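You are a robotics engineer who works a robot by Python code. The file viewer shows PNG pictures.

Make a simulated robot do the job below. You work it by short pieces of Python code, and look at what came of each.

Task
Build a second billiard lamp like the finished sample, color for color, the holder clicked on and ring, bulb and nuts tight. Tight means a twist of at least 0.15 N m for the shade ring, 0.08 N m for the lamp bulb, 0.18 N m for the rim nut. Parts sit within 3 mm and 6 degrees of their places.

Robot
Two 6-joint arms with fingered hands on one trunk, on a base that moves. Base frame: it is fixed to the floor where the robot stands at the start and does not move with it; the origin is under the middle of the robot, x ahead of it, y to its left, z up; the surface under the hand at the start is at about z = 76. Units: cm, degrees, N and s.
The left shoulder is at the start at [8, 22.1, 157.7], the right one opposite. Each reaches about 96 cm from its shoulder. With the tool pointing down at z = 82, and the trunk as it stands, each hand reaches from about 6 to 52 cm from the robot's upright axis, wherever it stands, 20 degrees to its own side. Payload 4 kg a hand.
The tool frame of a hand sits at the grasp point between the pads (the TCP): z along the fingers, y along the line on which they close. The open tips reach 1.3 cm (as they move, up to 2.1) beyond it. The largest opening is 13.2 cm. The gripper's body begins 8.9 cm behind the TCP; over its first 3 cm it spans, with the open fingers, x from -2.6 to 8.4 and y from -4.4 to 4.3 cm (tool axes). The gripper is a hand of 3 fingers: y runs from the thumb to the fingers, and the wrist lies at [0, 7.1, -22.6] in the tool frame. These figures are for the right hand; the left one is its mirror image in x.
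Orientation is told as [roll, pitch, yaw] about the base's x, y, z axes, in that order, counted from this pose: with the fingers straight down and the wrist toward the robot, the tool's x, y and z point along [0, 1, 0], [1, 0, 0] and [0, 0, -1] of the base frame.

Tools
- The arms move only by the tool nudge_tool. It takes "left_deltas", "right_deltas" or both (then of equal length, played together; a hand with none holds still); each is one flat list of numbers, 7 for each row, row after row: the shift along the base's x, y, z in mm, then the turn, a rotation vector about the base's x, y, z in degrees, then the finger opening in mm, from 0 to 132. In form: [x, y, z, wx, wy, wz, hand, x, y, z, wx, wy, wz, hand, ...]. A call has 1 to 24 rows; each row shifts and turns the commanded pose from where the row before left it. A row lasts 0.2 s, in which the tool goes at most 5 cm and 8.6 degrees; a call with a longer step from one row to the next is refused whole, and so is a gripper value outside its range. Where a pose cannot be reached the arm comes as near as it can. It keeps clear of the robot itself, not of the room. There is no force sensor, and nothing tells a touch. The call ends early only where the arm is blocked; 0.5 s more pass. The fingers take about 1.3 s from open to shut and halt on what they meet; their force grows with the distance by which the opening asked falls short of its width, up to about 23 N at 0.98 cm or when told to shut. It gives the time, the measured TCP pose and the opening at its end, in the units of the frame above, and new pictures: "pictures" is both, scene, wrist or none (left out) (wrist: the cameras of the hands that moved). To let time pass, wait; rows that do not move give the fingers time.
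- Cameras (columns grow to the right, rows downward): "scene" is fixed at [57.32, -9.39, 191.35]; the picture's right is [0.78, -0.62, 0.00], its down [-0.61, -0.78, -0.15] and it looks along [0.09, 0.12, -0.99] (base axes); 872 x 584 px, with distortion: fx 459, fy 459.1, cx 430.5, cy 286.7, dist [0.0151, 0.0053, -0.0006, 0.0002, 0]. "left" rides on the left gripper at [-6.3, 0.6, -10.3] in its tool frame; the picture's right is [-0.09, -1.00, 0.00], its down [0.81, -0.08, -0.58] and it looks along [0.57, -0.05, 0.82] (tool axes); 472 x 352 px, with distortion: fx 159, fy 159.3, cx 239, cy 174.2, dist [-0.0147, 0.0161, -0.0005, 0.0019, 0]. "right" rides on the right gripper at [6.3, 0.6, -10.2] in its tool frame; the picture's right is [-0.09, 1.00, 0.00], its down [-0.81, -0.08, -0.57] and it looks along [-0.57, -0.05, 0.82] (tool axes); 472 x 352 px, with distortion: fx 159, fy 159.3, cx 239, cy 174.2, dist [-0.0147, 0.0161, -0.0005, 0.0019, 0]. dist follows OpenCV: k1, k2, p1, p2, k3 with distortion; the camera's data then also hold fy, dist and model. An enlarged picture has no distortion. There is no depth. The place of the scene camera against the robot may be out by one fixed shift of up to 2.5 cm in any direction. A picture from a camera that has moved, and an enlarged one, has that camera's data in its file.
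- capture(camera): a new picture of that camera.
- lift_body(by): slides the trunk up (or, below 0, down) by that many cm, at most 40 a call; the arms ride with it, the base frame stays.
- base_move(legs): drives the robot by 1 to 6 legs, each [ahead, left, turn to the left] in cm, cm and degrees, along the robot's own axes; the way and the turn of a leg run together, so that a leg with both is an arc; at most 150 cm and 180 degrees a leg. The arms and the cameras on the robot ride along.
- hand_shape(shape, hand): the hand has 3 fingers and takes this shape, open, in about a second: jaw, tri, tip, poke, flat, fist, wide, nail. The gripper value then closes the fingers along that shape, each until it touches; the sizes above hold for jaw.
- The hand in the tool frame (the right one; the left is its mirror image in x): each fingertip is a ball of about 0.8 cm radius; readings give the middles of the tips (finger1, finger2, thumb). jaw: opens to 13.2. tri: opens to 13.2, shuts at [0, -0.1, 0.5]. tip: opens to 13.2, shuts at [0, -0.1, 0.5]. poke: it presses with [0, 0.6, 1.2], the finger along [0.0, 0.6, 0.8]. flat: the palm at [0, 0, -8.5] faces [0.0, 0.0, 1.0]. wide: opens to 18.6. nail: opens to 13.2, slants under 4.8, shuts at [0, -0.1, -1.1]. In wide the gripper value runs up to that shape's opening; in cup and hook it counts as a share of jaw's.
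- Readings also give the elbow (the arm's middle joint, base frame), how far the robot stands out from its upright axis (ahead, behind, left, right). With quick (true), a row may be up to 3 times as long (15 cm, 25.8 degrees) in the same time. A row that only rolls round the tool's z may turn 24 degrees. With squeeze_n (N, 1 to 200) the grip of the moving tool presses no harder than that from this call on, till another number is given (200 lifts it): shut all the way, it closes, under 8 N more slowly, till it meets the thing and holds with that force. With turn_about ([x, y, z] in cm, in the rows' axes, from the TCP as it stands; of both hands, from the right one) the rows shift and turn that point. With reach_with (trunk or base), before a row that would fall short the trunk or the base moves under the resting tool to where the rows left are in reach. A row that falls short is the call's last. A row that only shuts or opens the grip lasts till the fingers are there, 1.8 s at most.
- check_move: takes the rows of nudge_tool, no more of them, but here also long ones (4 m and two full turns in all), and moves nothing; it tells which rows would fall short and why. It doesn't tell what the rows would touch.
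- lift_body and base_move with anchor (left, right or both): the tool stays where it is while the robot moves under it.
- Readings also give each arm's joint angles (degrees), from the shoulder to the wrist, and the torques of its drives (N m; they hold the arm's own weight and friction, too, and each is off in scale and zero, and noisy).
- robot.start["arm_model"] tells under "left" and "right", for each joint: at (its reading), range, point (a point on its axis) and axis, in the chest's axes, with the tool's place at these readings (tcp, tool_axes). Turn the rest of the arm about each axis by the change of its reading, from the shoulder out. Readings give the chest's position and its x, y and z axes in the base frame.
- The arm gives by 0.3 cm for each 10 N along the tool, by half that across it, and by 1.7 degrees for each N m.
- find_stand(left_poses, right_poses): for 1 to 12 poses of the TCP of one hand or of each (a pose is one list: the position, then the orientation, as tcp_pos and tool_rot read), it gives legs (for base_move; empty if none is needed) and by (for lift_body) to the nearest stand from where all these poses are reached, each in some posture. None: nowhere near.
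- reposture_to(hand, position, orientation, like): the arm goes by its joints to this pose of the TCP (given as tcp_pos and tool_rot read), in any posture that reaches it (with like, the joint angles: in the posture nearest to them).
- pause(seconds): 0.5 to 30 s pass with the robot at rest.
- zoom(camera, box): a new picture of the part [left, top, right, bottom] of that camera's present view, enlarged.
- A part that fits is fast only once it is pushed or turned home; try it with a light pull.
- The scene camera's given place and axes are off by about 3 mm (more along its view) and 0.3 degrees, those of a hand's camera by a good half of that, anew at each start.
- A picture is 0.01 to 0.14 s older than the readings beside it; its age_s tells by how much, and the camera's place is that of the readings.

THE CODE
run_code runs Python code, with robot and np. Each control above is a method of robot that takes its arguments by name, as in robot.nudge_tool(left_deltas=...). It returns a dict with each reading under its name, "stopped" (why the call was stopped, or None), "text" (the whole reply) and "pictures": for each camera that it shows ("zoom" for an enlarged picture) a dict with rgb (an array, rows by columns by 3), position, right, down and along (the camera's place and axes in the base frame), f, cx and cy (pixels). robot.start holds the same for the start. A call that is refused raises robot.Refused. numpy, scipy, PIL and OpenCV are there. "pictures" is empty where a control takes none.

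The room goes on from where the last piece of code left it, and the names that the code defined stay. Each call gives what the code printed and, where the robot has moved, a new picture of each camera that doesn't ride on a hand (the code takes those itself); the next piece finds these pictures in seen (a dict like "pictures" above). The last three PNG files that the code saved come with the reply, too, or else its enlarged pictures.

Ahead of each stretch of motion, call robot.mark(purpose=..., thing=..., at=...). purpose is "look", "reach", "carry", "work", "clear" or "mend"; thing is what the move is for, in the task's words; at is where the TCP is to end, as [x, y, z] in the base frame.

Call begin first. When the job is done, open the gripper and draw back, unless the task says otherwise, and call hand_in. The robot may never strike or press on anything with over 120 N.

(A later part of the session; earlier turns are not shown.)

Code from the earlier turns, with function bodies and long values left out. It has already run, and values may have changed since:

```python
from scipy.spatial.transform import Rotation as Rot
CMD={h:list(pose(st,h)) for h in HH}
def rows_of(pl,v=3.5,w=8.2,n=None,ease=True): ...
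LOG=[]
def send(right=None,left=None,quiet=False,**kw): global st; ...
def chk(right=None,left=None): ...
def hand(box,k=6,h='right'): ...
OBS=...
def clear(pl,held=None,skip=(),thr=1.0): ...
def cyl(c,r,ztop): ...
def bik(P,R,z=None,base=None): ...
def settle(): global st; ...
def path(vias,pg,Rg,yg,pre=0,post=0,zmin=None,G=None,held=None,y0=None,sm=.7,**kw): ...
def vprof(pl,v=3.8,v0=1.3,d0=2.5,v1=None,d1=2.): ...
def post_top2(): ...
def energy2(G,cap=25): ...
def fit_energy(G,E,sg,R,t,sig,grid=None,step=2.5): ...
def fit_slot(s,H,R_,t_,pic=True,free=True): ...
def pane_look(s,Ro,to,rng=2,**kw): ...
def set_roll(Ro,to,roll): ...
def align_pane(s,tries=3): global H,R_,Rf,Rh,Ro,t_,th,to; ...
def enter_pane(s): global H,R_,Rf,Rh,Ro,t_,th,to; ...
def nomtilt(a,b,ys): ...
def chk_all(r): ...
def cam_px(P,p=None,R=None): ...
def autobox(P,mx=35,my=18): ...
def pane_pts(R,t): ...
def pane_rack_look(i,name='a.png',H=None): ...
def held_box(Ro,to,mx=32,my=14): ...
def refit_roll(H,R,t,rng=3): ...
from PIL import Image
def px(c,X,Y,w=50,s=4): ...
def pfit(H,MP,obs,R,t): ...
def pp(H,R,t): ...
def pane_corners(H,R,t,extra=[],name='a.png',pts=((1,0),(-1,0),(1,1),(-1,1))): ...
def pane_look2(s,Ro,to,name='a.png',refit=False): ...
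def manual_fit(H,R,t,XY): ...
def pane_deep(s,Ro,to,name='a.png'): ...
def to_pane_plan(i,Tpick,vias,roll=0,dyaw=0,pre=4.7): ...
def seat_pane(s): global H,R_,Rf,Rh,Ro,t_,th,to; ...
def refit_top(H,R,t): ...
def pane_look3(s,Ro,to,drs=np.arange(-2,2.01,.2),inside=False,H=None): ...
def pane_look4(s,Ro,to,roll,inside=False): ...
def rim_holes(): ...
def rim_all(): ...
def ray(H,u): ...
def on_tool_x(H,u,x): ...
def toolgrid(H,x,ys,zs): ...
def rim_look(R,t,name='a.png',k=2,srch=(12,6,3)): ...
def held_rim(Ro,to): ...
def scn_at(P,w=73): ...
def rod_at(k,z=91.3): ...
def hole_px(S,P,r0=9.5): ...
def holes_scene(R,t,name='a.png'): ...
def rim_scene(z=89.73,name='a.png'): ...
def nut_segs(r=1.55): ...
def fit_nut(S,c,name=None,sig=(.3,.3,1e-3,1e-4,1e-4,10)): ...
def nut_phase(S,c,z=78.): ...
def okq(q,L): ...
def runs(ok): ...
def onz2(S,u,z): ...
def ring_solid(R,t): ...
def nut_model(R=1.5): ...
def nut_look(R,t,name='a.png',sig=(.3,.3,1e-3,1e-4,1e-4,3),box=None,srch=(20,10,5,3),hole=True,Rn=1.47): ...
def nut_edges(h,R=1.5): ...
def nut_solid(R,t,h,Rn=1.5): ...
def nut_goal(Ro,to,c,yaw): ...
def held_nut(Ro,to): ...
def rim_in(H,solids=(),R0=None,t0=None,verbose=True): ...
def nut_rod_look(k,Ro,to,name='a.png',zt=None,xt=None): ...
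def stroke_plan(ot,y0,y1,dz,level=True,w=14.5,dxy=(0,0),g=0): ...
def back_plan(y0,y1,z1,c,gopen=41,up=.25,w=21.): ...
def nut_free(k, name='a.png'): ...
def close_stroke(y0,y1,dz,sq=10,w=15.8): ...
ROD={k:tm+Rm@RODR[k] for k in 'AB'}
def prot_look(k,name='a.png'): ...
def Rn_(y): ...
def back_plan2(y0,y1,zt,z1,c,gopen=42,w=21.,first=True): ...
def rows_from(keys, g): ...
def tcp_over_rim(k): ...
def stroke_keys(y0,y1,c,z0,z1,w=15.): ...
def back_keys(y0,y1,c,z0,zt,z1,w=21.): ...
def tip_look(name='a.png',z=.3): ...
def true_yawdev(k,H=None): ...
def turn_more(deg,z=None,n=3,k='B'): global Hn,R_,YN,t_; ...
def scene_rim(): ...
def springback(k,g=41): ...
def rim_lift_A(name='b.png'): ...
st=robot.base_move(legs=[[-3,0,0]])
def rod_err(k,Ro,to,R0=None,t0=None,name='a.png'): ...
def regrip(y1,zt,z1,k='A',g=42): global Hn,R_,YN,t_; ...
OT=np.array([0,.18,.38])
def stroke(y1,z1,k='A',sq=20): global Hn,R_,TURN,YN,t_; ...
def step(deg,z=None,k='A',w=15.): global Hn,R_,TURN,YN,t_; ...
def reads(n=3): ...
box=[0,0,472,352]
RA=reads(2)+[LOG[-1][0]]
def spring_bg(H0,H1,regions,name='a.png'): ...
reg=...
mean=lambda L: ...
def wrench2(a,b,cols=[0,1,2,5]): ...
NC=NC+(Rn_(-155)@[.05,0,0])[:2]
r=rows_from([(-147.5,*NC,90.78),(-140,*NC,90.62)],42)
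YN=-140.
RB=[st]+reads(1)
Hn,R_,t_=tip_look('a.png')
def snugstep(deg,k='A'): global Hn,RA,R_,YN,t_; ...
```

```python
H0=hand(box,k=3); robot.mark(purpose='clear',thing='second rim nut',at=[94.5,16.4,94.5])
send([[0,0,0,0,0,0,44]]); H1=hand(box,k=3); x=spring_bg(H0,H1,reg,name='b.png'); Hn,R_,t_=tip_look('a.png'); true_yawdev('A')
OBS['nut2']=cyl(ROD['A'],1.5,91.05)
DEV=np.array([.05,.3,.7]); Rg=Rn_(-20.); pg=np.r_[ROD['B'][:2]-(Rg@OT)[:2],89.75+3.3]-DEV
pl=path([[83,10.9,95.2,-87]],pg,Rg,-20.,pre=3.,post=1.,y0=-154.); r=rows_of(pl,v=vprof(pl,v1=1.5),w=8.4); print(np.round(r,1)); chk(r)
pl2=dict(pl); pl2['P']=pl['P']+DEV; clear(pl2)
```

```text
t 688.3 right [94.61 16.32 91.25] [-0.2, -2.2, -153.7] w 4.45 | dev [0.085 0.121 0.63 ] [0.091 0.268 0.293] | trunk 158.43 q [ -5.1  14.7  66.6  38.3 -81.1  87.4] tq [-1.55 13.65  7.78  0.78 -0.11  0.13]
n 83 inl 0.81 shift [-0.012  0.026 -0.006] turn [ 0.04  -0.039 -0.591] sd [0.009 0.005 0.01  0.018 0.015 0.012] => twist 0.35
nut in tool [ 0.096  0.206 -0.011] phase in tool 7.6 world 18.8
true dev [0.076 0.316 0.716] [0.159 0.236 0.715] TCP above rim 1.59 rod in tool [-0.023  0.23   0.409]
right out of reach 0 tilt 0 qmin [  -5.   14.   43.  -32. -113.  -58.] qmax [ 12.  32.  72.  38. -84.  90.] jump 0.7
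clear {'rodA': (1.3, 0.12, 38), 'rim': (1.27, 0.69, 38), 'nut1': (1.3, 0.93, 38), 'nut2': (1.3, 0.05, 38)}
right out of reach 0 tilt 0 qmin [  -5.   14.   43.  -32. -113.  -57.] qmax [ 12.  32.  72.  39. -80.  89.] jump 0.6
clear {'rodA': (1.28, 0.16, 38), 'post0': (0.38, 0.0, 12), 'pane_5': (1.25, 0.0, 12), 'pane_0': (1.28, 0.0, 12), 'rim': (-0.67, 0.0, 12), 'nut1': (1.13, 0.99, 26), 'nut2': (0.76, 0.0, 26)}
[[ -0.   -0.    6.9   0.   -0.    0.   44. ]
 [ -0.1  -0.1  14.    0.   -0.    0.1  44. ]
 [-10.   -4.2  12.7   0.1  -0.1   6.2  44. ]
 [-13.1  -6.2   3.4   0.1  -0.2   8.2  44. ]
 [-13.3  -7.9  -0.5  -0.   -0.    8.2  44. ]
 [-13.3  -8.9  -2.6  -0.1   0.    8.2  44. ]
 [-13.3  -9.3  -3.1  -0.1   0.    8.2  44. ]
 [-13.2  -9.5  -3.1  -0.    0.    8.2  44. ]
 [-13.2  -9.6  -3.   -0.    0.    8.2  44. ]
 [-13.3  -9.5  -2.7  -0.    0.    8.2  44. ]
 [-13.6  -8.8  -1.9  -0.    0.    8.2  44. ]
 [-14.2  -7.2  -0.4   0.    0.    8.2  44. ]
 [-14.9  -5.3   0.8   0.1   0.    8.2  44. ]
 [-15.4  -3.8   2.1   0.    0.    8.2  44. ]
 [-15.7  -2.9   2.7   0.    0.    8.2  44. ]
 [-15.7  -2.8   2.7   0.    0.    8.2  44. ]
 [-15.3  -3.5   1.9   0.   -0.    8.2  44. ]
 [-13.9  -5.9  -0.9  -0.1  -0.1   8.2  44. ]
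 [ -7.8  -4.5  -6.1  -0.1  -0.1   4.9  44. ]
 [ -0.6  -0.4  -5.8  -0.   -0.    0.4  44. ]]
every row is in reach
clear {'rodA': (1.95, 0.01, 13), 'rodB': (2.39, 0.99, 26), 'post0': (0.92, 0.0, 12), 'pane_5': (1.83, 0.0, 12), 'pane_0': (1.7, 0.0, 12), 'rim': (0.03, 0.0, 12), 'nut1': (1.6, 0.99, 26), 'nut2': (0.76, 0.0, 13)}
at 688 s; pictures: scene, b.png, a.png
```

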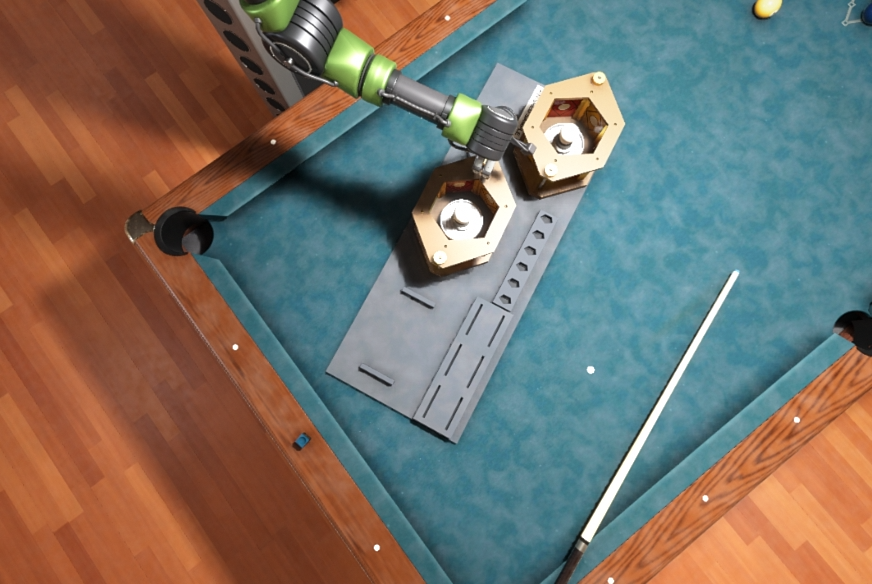

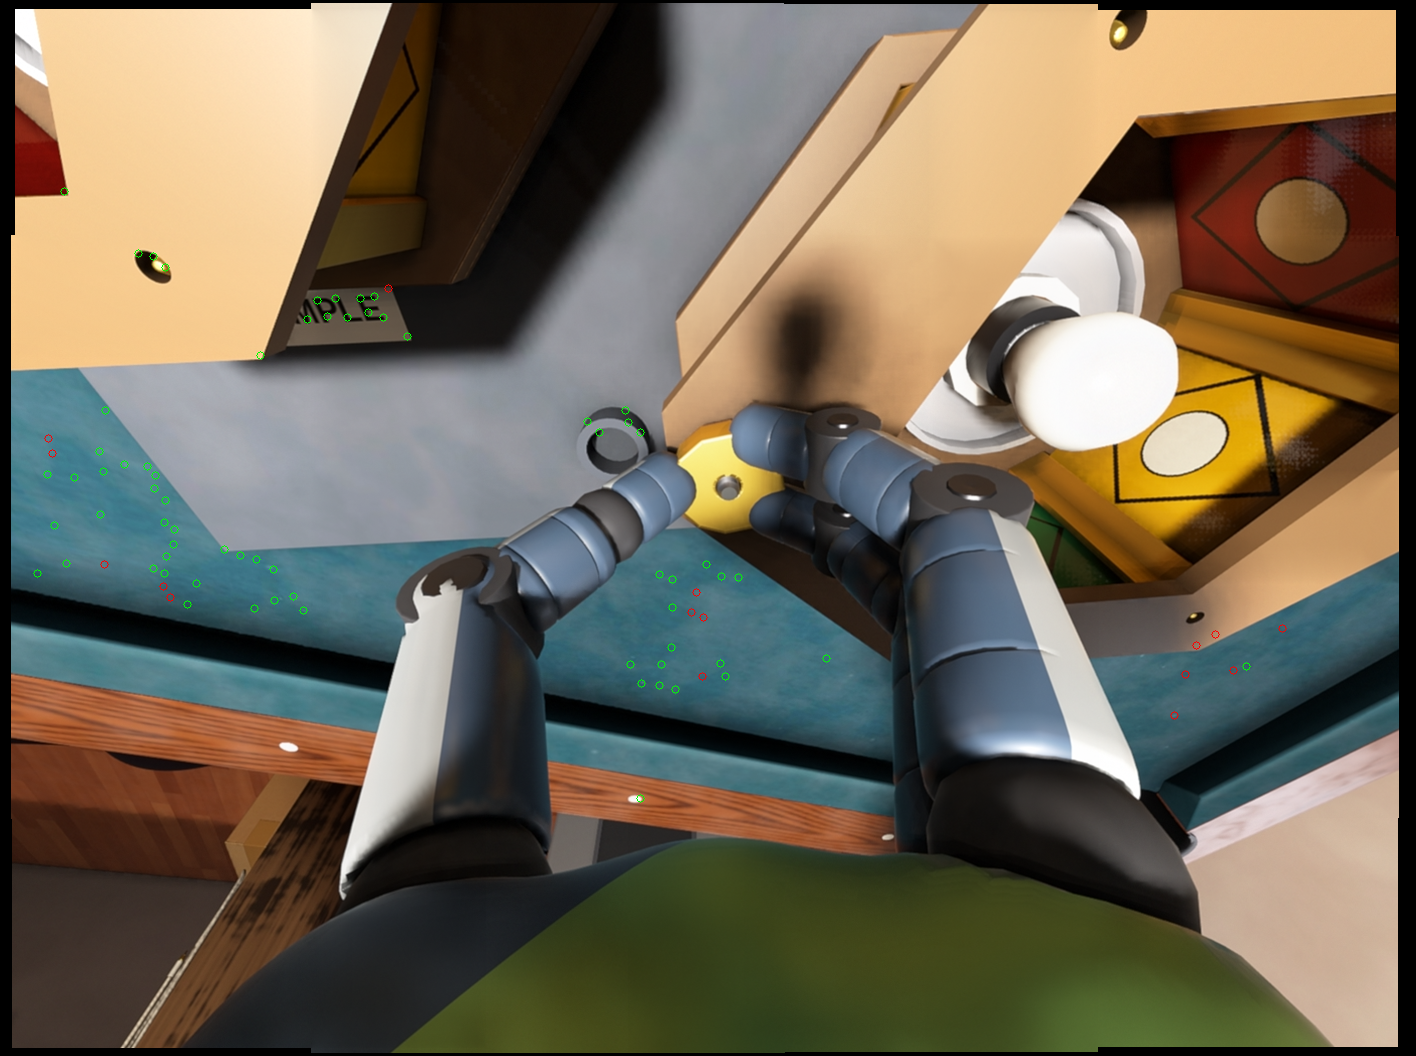

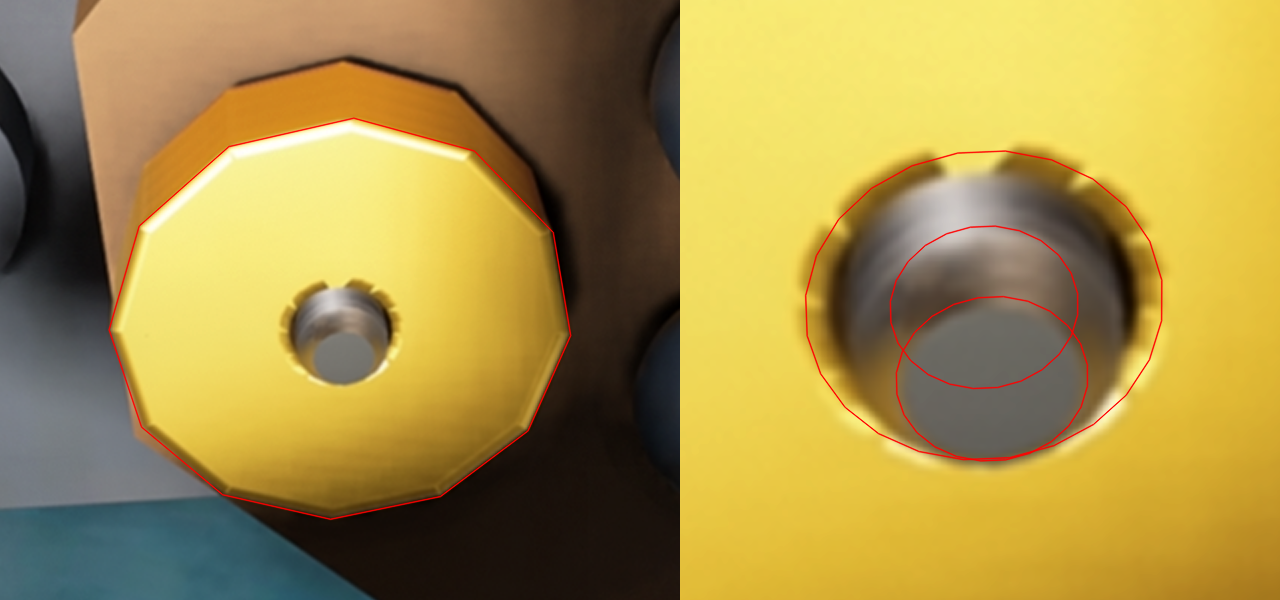

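```python
p0=CMD['right'][0]; n=17; s=np.r_[.5,np.ones(n-2),.5]; s=np.cumsum(s)/s.sum()
keys=[(p0+[0,0,.7],-154),(p0+[0,0,1.9],-154)]+[(np.r_[p0[:2]+(pg[:2]-p0[:2])*t,p0[2]+2.9+(pg[2]+.6-p0[2]-2.9)*t],-154+134*t) for t in s]+[(pg,-20)]
def rows_keys(keys,g):
    P=np.array([CMD['right'][0]]+[k[0] for k in keys]); Rs=np.array([CMD['right'][1]]+[Rn_(k[1]) for k in keys]); q,L=bik(P,Rs); print('q6 min %.1f L %.1f'%(q[:,4].min(),L.max()))
    Rk=Rot.from_matrix(Rs); r=np.c_[np.diff(P,axis=0)*10,(Rk[1:]*Rk[:-1].inv()).as_rotvec(degrees=True),np.broadcast_to(g,len(P)-1)]; chk(r)
    Pi=np.array([a+(b-a)*t for a,b in zip(P[:-1],P[1:]) for t in np.arange(6)/6]); clear(dict(P=Pi+DEV,R=np.repeat(Rs[1:],6,0),G=np.full(len(Pi),np.max(g)))); return r
r=rows_keys(keys,44); print(np.round(r,1))
```

```text
q6 min -116.6 L 68.0
right hand would fall short: row 10, 11, 12, 13 (row 10: joint 5 at its end (1 is at the shoulder); short by 0.6 cm and 3.0 degrees; another posture of the arm reaches the last pose; with reach_with the robot looks for a place from which the rows are in reach)
clear {'rodA': (1.24, 0.23, 38), 'rodB': (1.94, 0.85, 26), 'post0': (0.92, 0.0, 12), 'pane_5': (1.83, 0.0, 12), 'pane_0': (1.7, 0.0, 12), 'rim': (0.03, 0.0, 25), 'nut1': (1.3, 0.85, 38), 'nut2': (0.76, 0.0, 13)}
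[[  0.    0.    7.   -0.   -0.    0.   44. ]
 [  0.    0.   12.    0.    0.    0.   44. ]
 [ -7.2  -3.4   9.8  -0.   -0.    4.2  44. ]
 [-14.4  -6.9  -0.4  -0.    0.    8.4  44. ]
 [-14.4  -6.9  -0.4   0.   -0.    8.4  44. ]
 [-14.4  -6.9  -0.4   0.    0.    8.4  44. ]
 [-14.4  -6.9  -0.4  -0.    0.    8.4  44. ]
 [-14.4  -6.9  -0.4  -0.    0.    8.4  44. ]
 [-14.4  -6.9  -0.4  -0.    0.    8.4  44. ]
 [-14.4  -6.9  -0.4  -0.    0.    8.4  44. ]
 [-14.4  -6.9  -0.4   0.    0.    8.4  44. ]
 [-14.4  -6.9  -0.4  -0.   -0.    8.4  44. ]
 [-14.4  -6.9  -0.4   0.    0.    8.4  44. ]
 [-14.4  -6.9  -0.4  -0.   -0.    8.4  44. ]
 [-14.4  -6.9  -0.4   0.    0.    8.4  44. ]
 [-14.4  -6.9  -0.4  -0.    0.    8.4  44. ]
 [-14.4  -6.9  -0.4   0.   -0.    8.4  44. ]
 [-14.4  -6.9  -0.4  -0.    0.    8.4  44. ]
 [ -7.2  -3.4  -0.2  -0.   -0.    4.2  44. ]
 [  0.    0.   -6.    0.    0.    0.   44. ]]
at 688 s; pictures: scene
```

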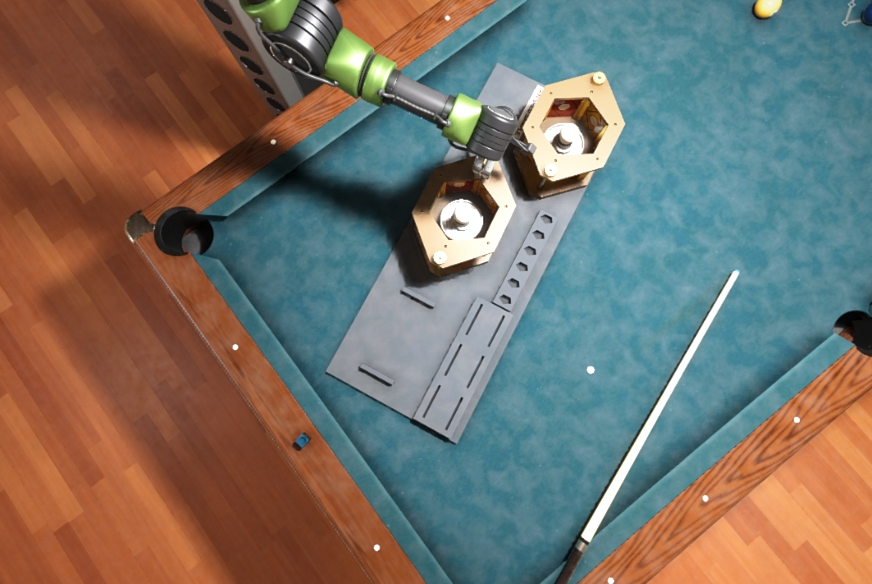

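```python
r=rows_of(pl,v=vprof(pl,v1=1.5),w=8.4)
robot.mark(purpose='reach',thing='first rim nut',at=[71.6,5.5,93.0])
send(r); YN=-20.; settle()
Rr,tr,rod,e,R_,t_=rod_err('B',np.diag([1.,-1,-1]),np.array([0,.17,2.]),name='b.png')
true_yawdev('B')
Hn,R_,t_=prot_look('B')
```

```text
t 693.0 right [71.7   5.33 93.01] [-0.3, -2.1, -19.9] w 4.39 | dev [0.184 0.136 0.66 ] [-0.317  0.009  0.092] | trunk 158.5 q [  11.9   24.2   55.7  -31.8 -100.4  -57.3] tq [-1.79 15.93  7.22 -0.14 -0.3   0.1 ]
 fit [-0.    -0.001 -0.     0.001 -0.031 -0.016] sd [0.004 0.007 0.022 0.127 0.142 0.078] n 110 med 0.27 inl 1.00
rim [83.075 10.878 89.777] [ 0.014 -0.027 -0.433] | nut foot - rod tip [ 0.173 -0.194 -1.594] top-rod [ 0.132 -0.174 -0.294] top above rim 1.31 TCP above rim 3.30
true dev [0.136 0.15  0.687] [-0.178  0.036  0.65 ] TCP above rim 3.29 rod in tool [0.111 0.048 0.401]
nut [71.807  5.52  91.362] in tool [0.209 0.095 1.711] phase in tool 12.8 world 27.5
at 693 s; pictures: scene, b.png, a.png
```

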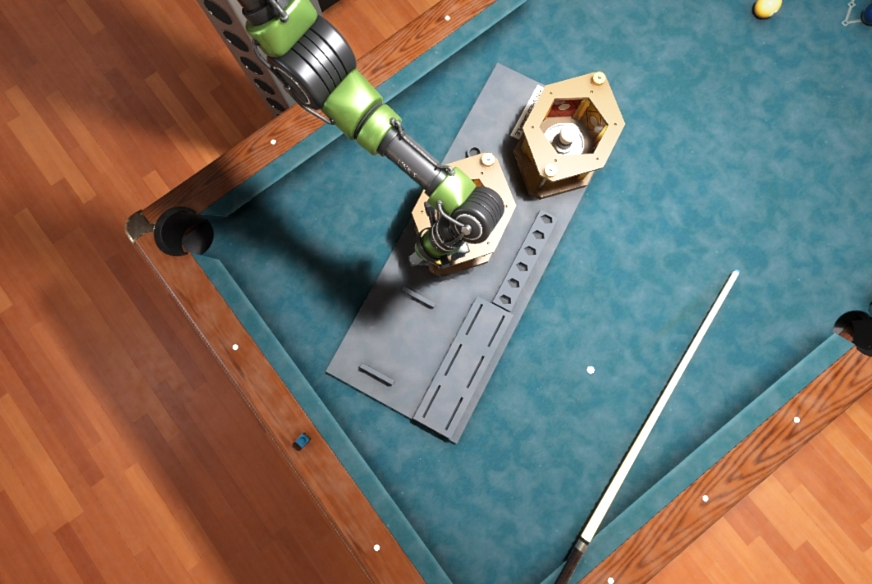

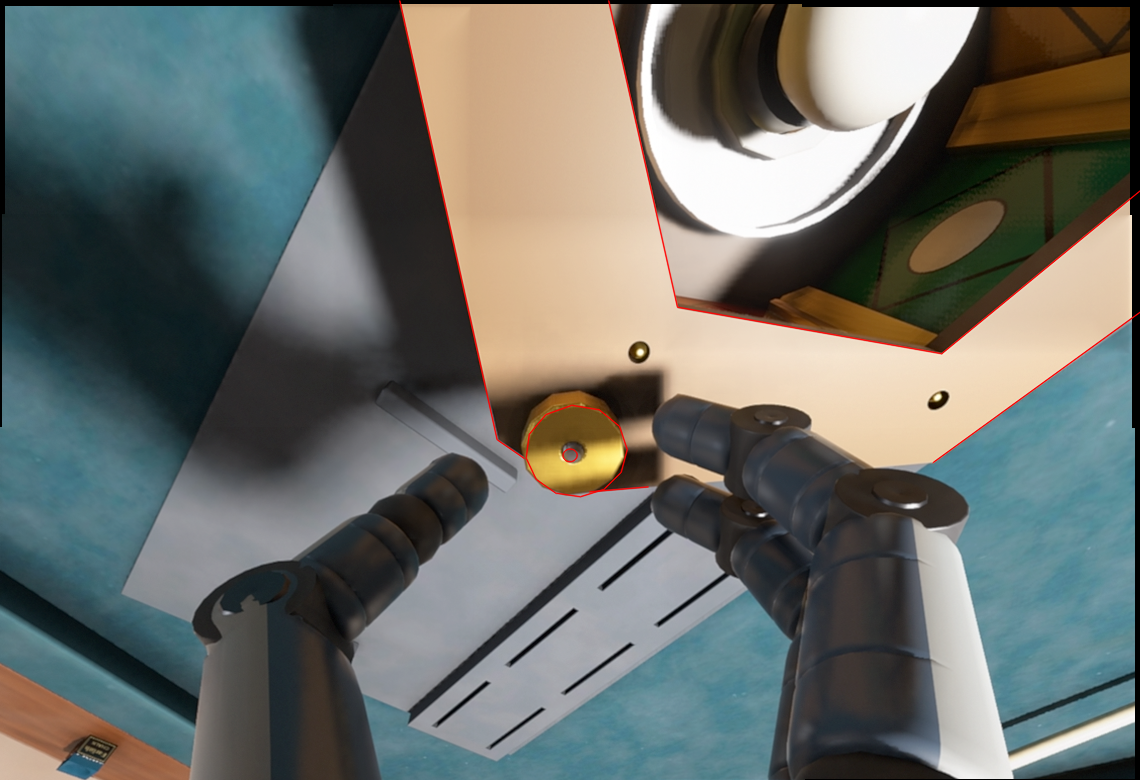

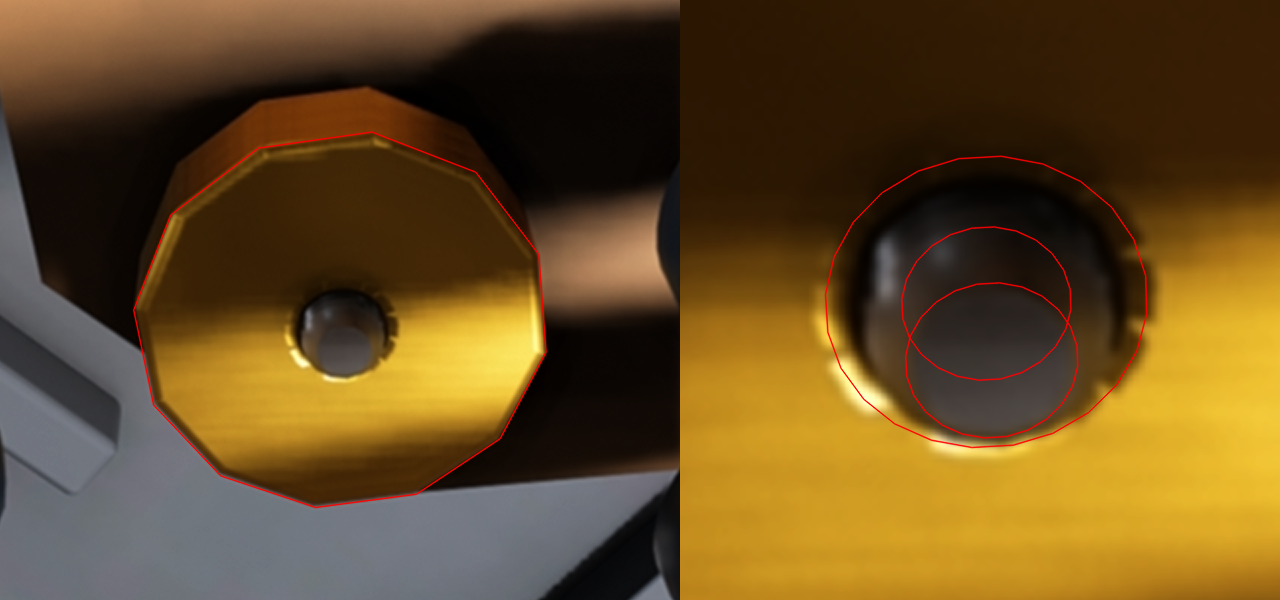

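```python
pc=CMD['right'][0]+CMD['right'][1]@[.07,-.12,0]; NC=(pc+CMD['right'][1]@OT)[:2]; z0=CMD['right'][0][2]; print(NC,z0)
robot.mark(purpose='reach',thing='first rim nut',at=[71.6,5.5,91.4])
r=rows_from([(-18,*NC,z0-.6),(-16.5,*NC,z0-1.25),(-16.5,*NC,z0-1.66)],42); send(r); YN=-16.5
RB=[st]+reads(1); true_yawdev('B'); Hn,R_,t_=tip_look('a.png')
```

```text
[71.609  5.234] 92.35
q6 min -99.2 L 68.4 q7 -58 -56
every row is in reach
t 694.5 right [71.54  5.43 91.32] [-0.2, -1.8, -16.2] w 4.14 | dev [0.116 0.141 0.63 ] [-0.136  0.248  0.293] | trunk 158.5 q [ 11.6  24.7  51.8 -32.8 -96.  -58.4] tq [-1.54 16.07  6.57 -0.02 -0.26  0.14]
true dev [0.262 0.189 0.606] [-0.089  0.132  0.664] TCP above rim 1.55 rod in tool [-0.03   0.06   0.402]
nut in tool [ 0.128  0.165 -0.055] phase in tool 17.0 world 26.9
at 695 s; pictures: scene, a.png
```

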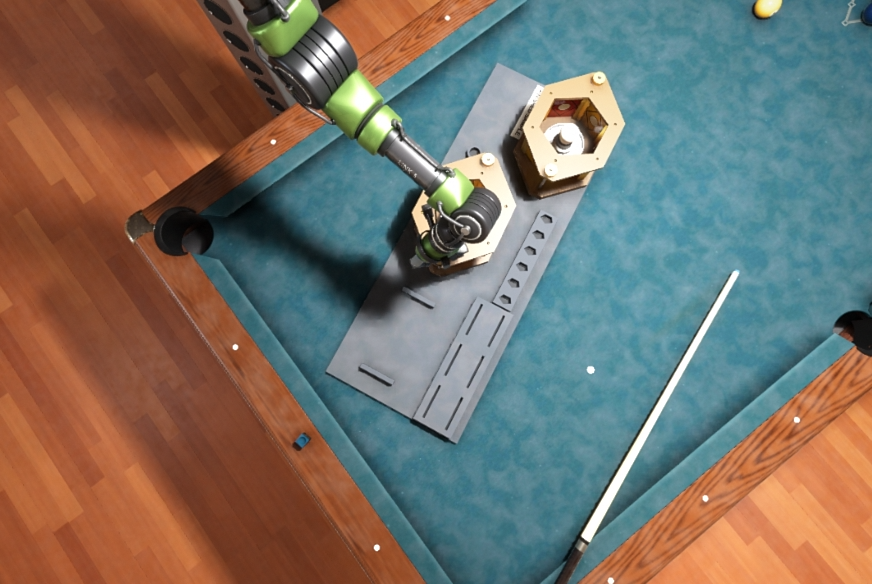

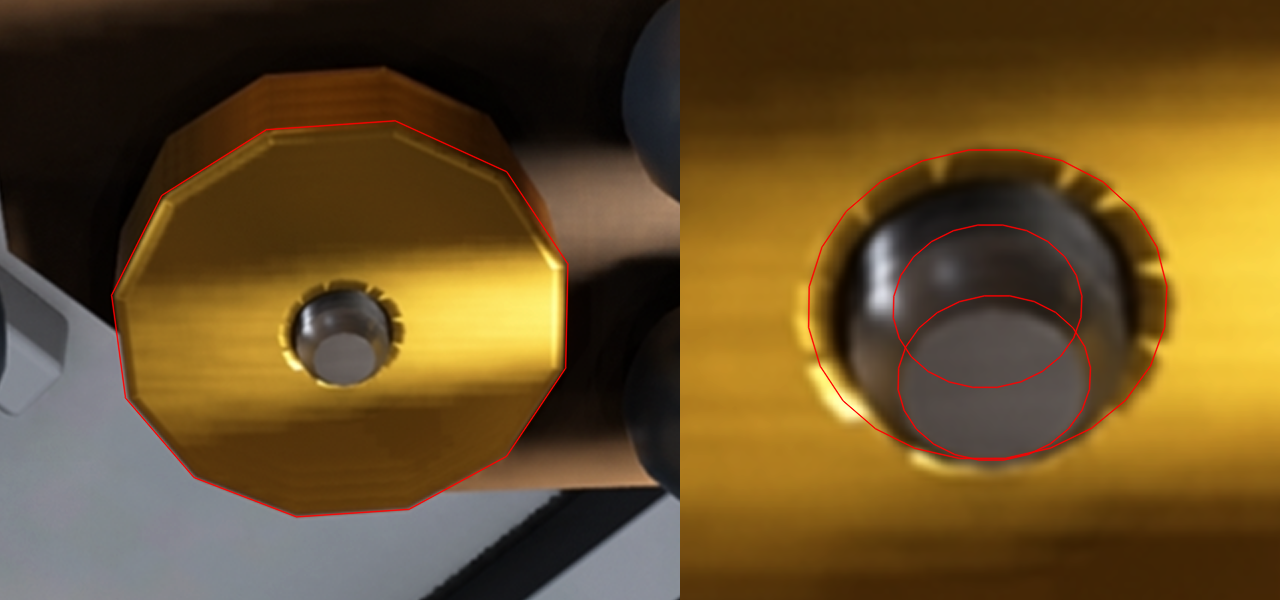

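```python
robot.mark(purpose='work',thing='first rim nut',at=[71.6,5.5,91.4])
NC=NC+(CMD['right'][1]@[-.05,0,0])[:2]
r=rows_from([(YN,*NC,CMD['right'][0][2]+.06)],30); send(list(r),quiet=True,squeeze_n=200); send([[0,0,0,0,0,0,0]]); Hn,R_,t_=tip_look('b.png'); print(wrench2(mean(RB),st))
TURN=1145.
step(35,k='B',w=11); RA=[st]; true_yawdev('B'); print(wrench2(mean(RB),st)); S=scene_rim()
```

```text
q6 min -94.9 L 68.4 q7 -57 -57
every row is in reach
t 697.4 right [71.49  5.26 91.37] [-0.2, -2.0, -16.0] w 2.06 | dev [0.08  0.019 0.62 ] [-0.192  0.056  0.493] | trunk 158.47 q [ 11.7  24.7  52.  -32.8 -96.  -58.6] tq [-1.65 13.43  5.91  0.26 -1.01 -0.21]
nut in tool [0.302 0.184 0.087] phase in tool 16.7 world 27.3
d [-0.255 -2.425 -0.91   0.305 -0.685 -0.335] res [ 0.122 -0.159  0.262  0.013  0.004 -0.004] sd [0.248 0.219 0.561 0.046]
[ 0.338  3.435 -0.167  0.029]
q6 min -103.9 L 70.3 q7 -57 -27
every row is in reach
t 698.9 right [71.65  5.67 91.3 ] [-0.3, -1.9, -51.0] w 2.04 | dev [0.175 0.332 0.55 ] [-0.11   0.296  0.49 ] | trunk 158.42 q [  14.4   31.1   41.2  -18.1 -105.7  -28.2] tq [ 0.47 18.75  6.71 -0.27 -0.09  0.56]
turned 1180.0 yaw -51.5 [[1.21, 1.41, 0.39], [-1.11, 1.55, 0.52], [-0.08, -1.57, 0.17]]
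nut in tool [0.021 0.203 0.116] phase in tool 23.5 world 15.5
true dev [0.29  0.228 0.581] [-0.126  0.313  0.901] TCP above rim 1.58 rod in tool [-0.098  0.083  0.403]
d [ 1.865  2.895 -0.11  -0.225  0.235  0.435] res [ 0.855  1.022 -1.13   0.073  0.011 -0.038] sd [0.227 0.218 0.53  0.049]
[-1.14  -2.034  1.366 -0.348]
scene rim [-0.023 -0.076  0.   ] -0.2740715643980461
at 699 s; pictures: scene, b.png, a.png
```

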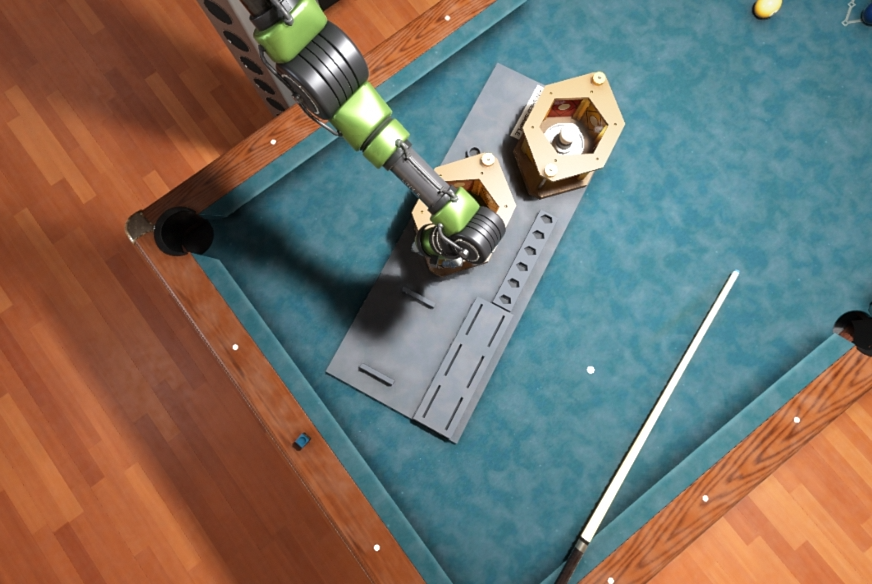

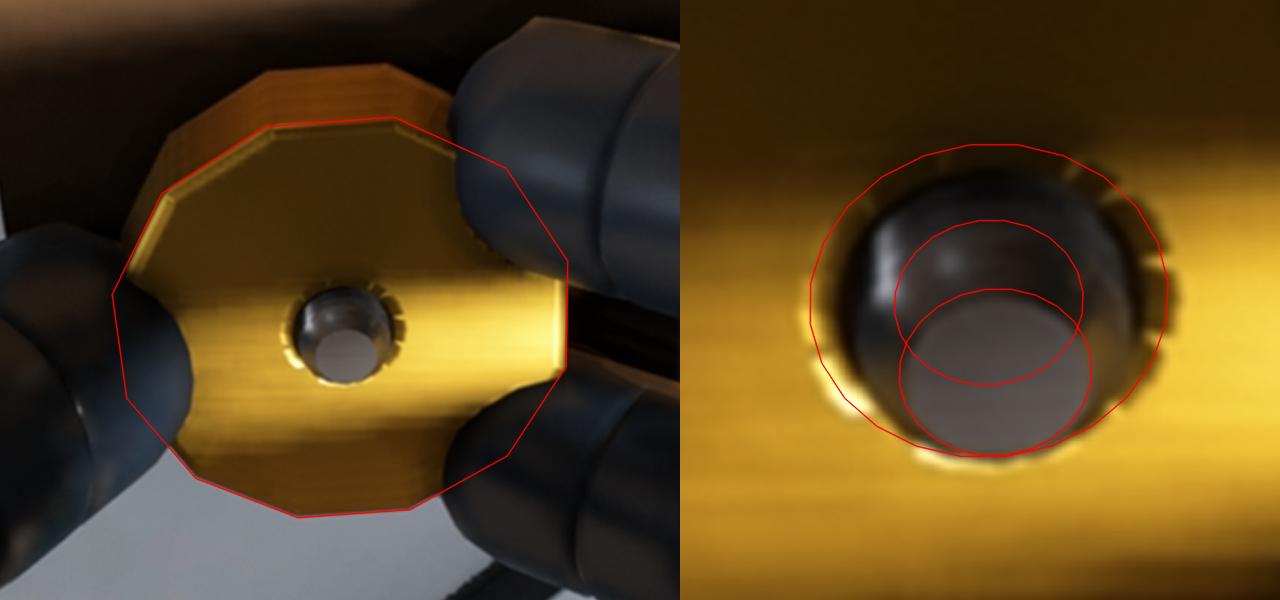

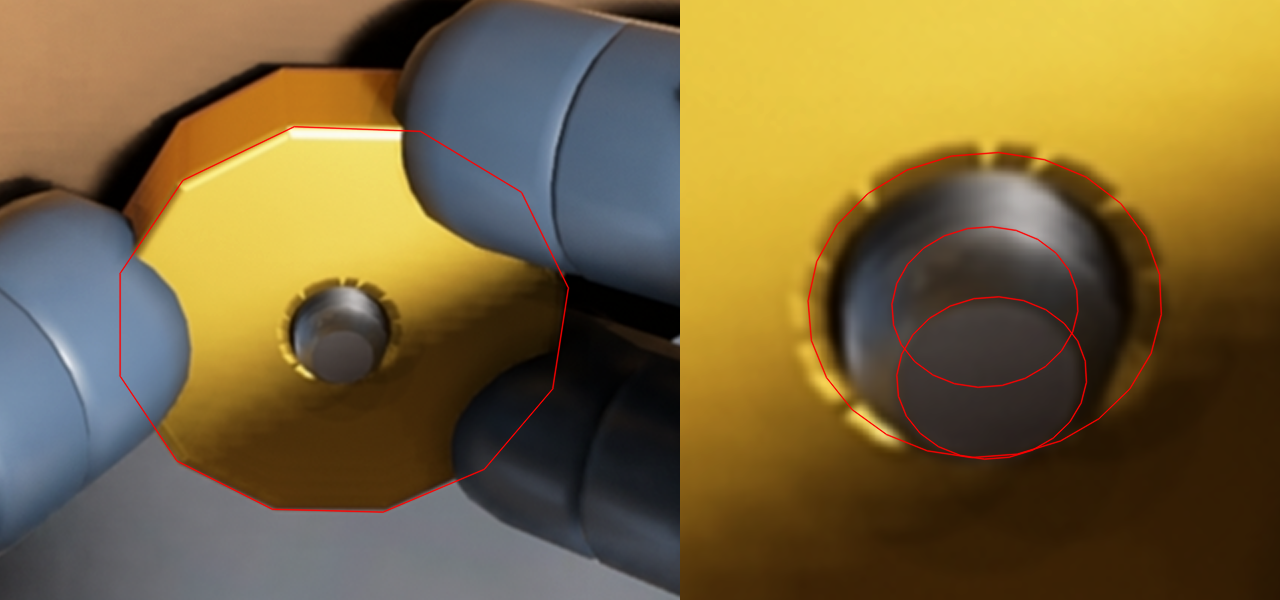

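```python
RA=[LOG[-1][0]]+reads(2); H0=hand(box,k=3); Image.fromarray(H0['rgb']).save('b.png'); true_yawdev('B')
for r_ in RA: print(r_['right_joint torques'],r_['right_tcp_pos'],r_['right_tool_rot'],r_['right_width'])
```

```text
true dev [0.29  0.227 0.581] [-0.08   0.275  0.82 ] TCP above rim 1.58 rod in tool [-0.098  0.083  0.403]
[0.47, 18.75, -0.16, 6.71, -0.27, -0.09, 0.56] [71.65, 5.67, 91.3] [-0.3, -1.9, -51.0] 2.04
[0.36, 18.67, -0.27, 6.86, -0.49, 0.05, 0.59] [71.65, 5.67, 91.3] [-0.4, -1.8, -51.2] 2.04
[0.38, 18.74, -0.11, 6.86, -0.45, 0.04, 0.59] [71.65, 5.67, 91.3] [-0.4, -1.8, -51.2] 2.04
at 700 s; pictures: scene, b.png
```

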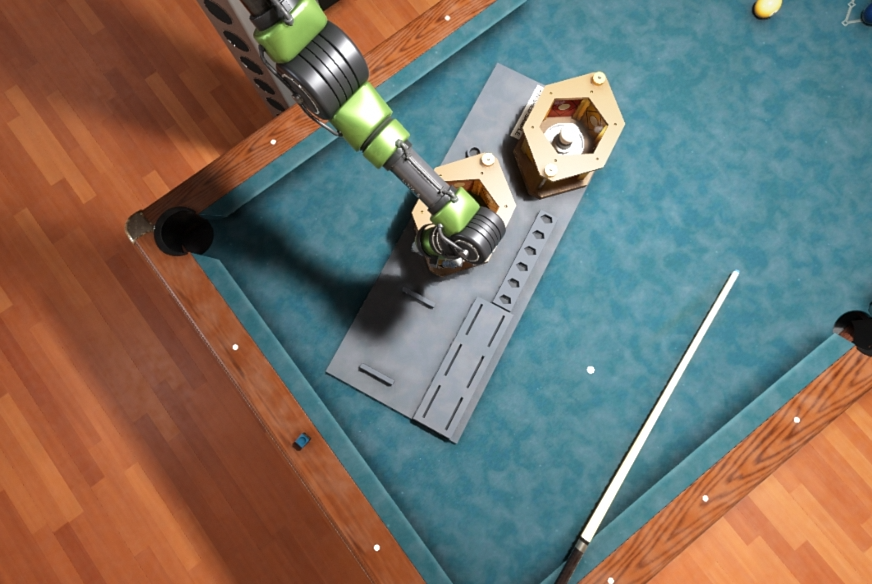

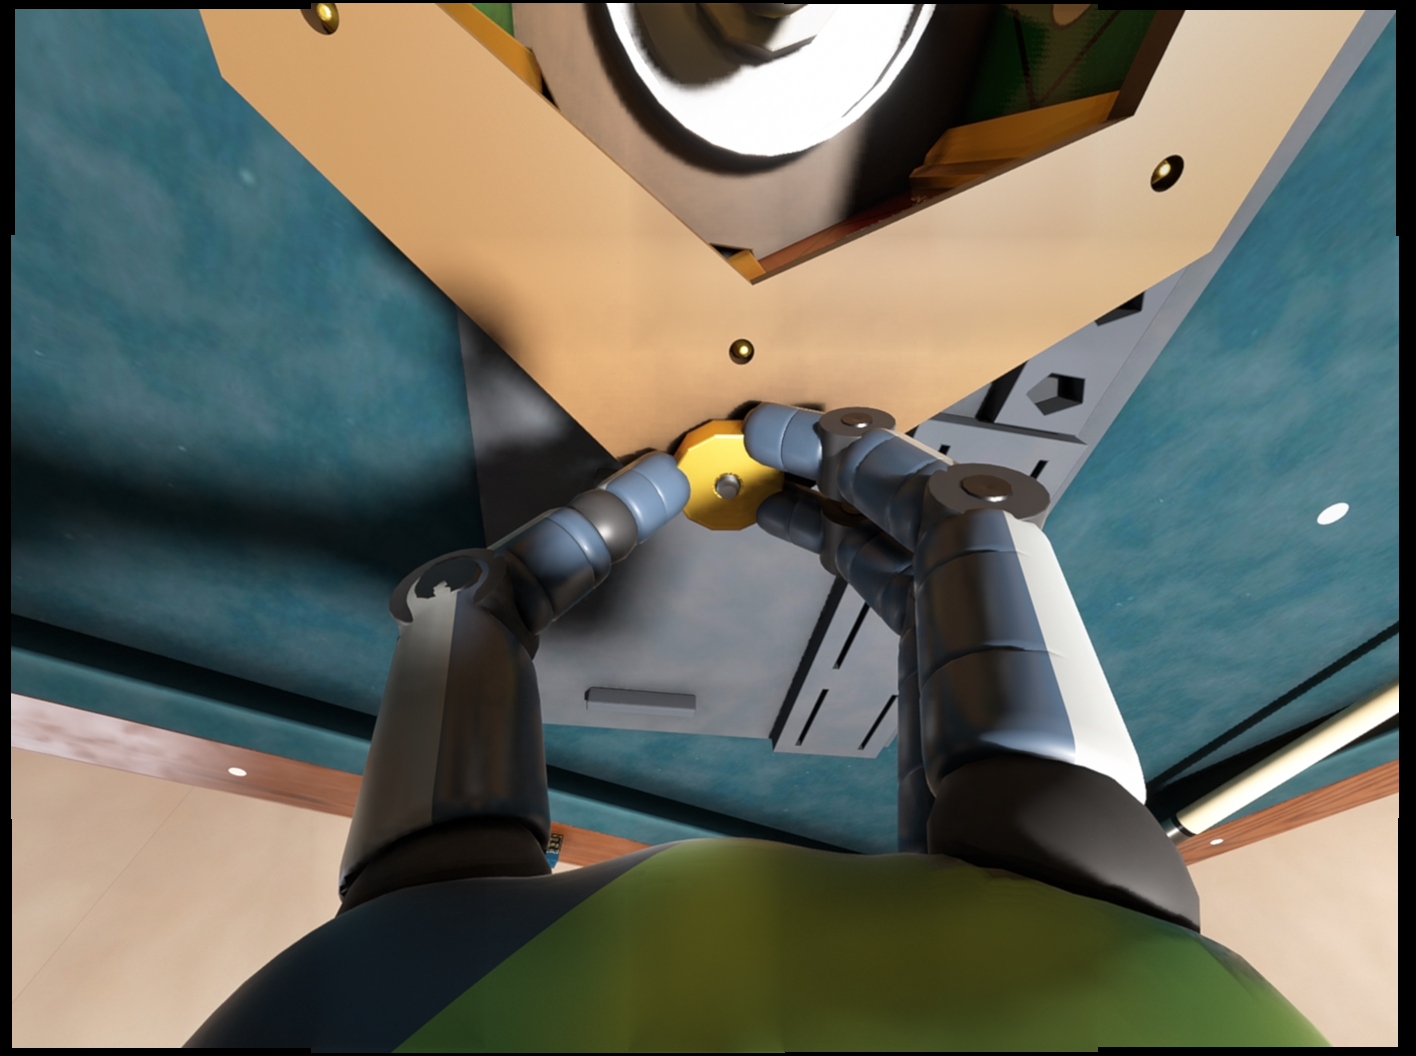

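```python
snugstep(12,'B'); H0=hand(box,k=3); Image.fromarray(H0['rgb']).save('b.png'); S=scene_rim()
```

```text
q6 min -105.3 L 70.7 q7 -27 -17
every row is in reach
t 700.7 right [71.75  5.58 91.27] [0.0, -2.1, -62.9] w 2.07 | dev [0.241 0.221 0.52 ] [-0.089 -0.045  0.6  ] | trunk 158.41 q [  15.7   32.4   38.9  -11.5 -107.3  -17.9] tq [ 1.07 18.69  6.57 -0.39 -0.32  0.62]
d [ 2.135  2.955 -0.155 -0.35   0.065  0.48 ] res [ 0.776  0.983 -1.212  0.063  0.01  -0.035] sd [0.219 0.221 0.525 0.049]
wrench [-1.852 -1.498  2.394 -0.383]
true dev [0.308 0.236 0.582] [-0.137  0.073  0.778] TCP above rim 1.58 rod in tool [-0.137  0.102  0.404]
nut in tool [0.017 0.206 0.099] phase in tool 21.7 world 5.3
[[1.21, 1.41, 0.39], [-1.11, 1.55, 0.52], [0.06, -1.65, 0.19]]
scene rim [-0.026 -0.075  0.   ] -0.2646672998251276
at 701 s; pictures: scene, a.png, b.png
```

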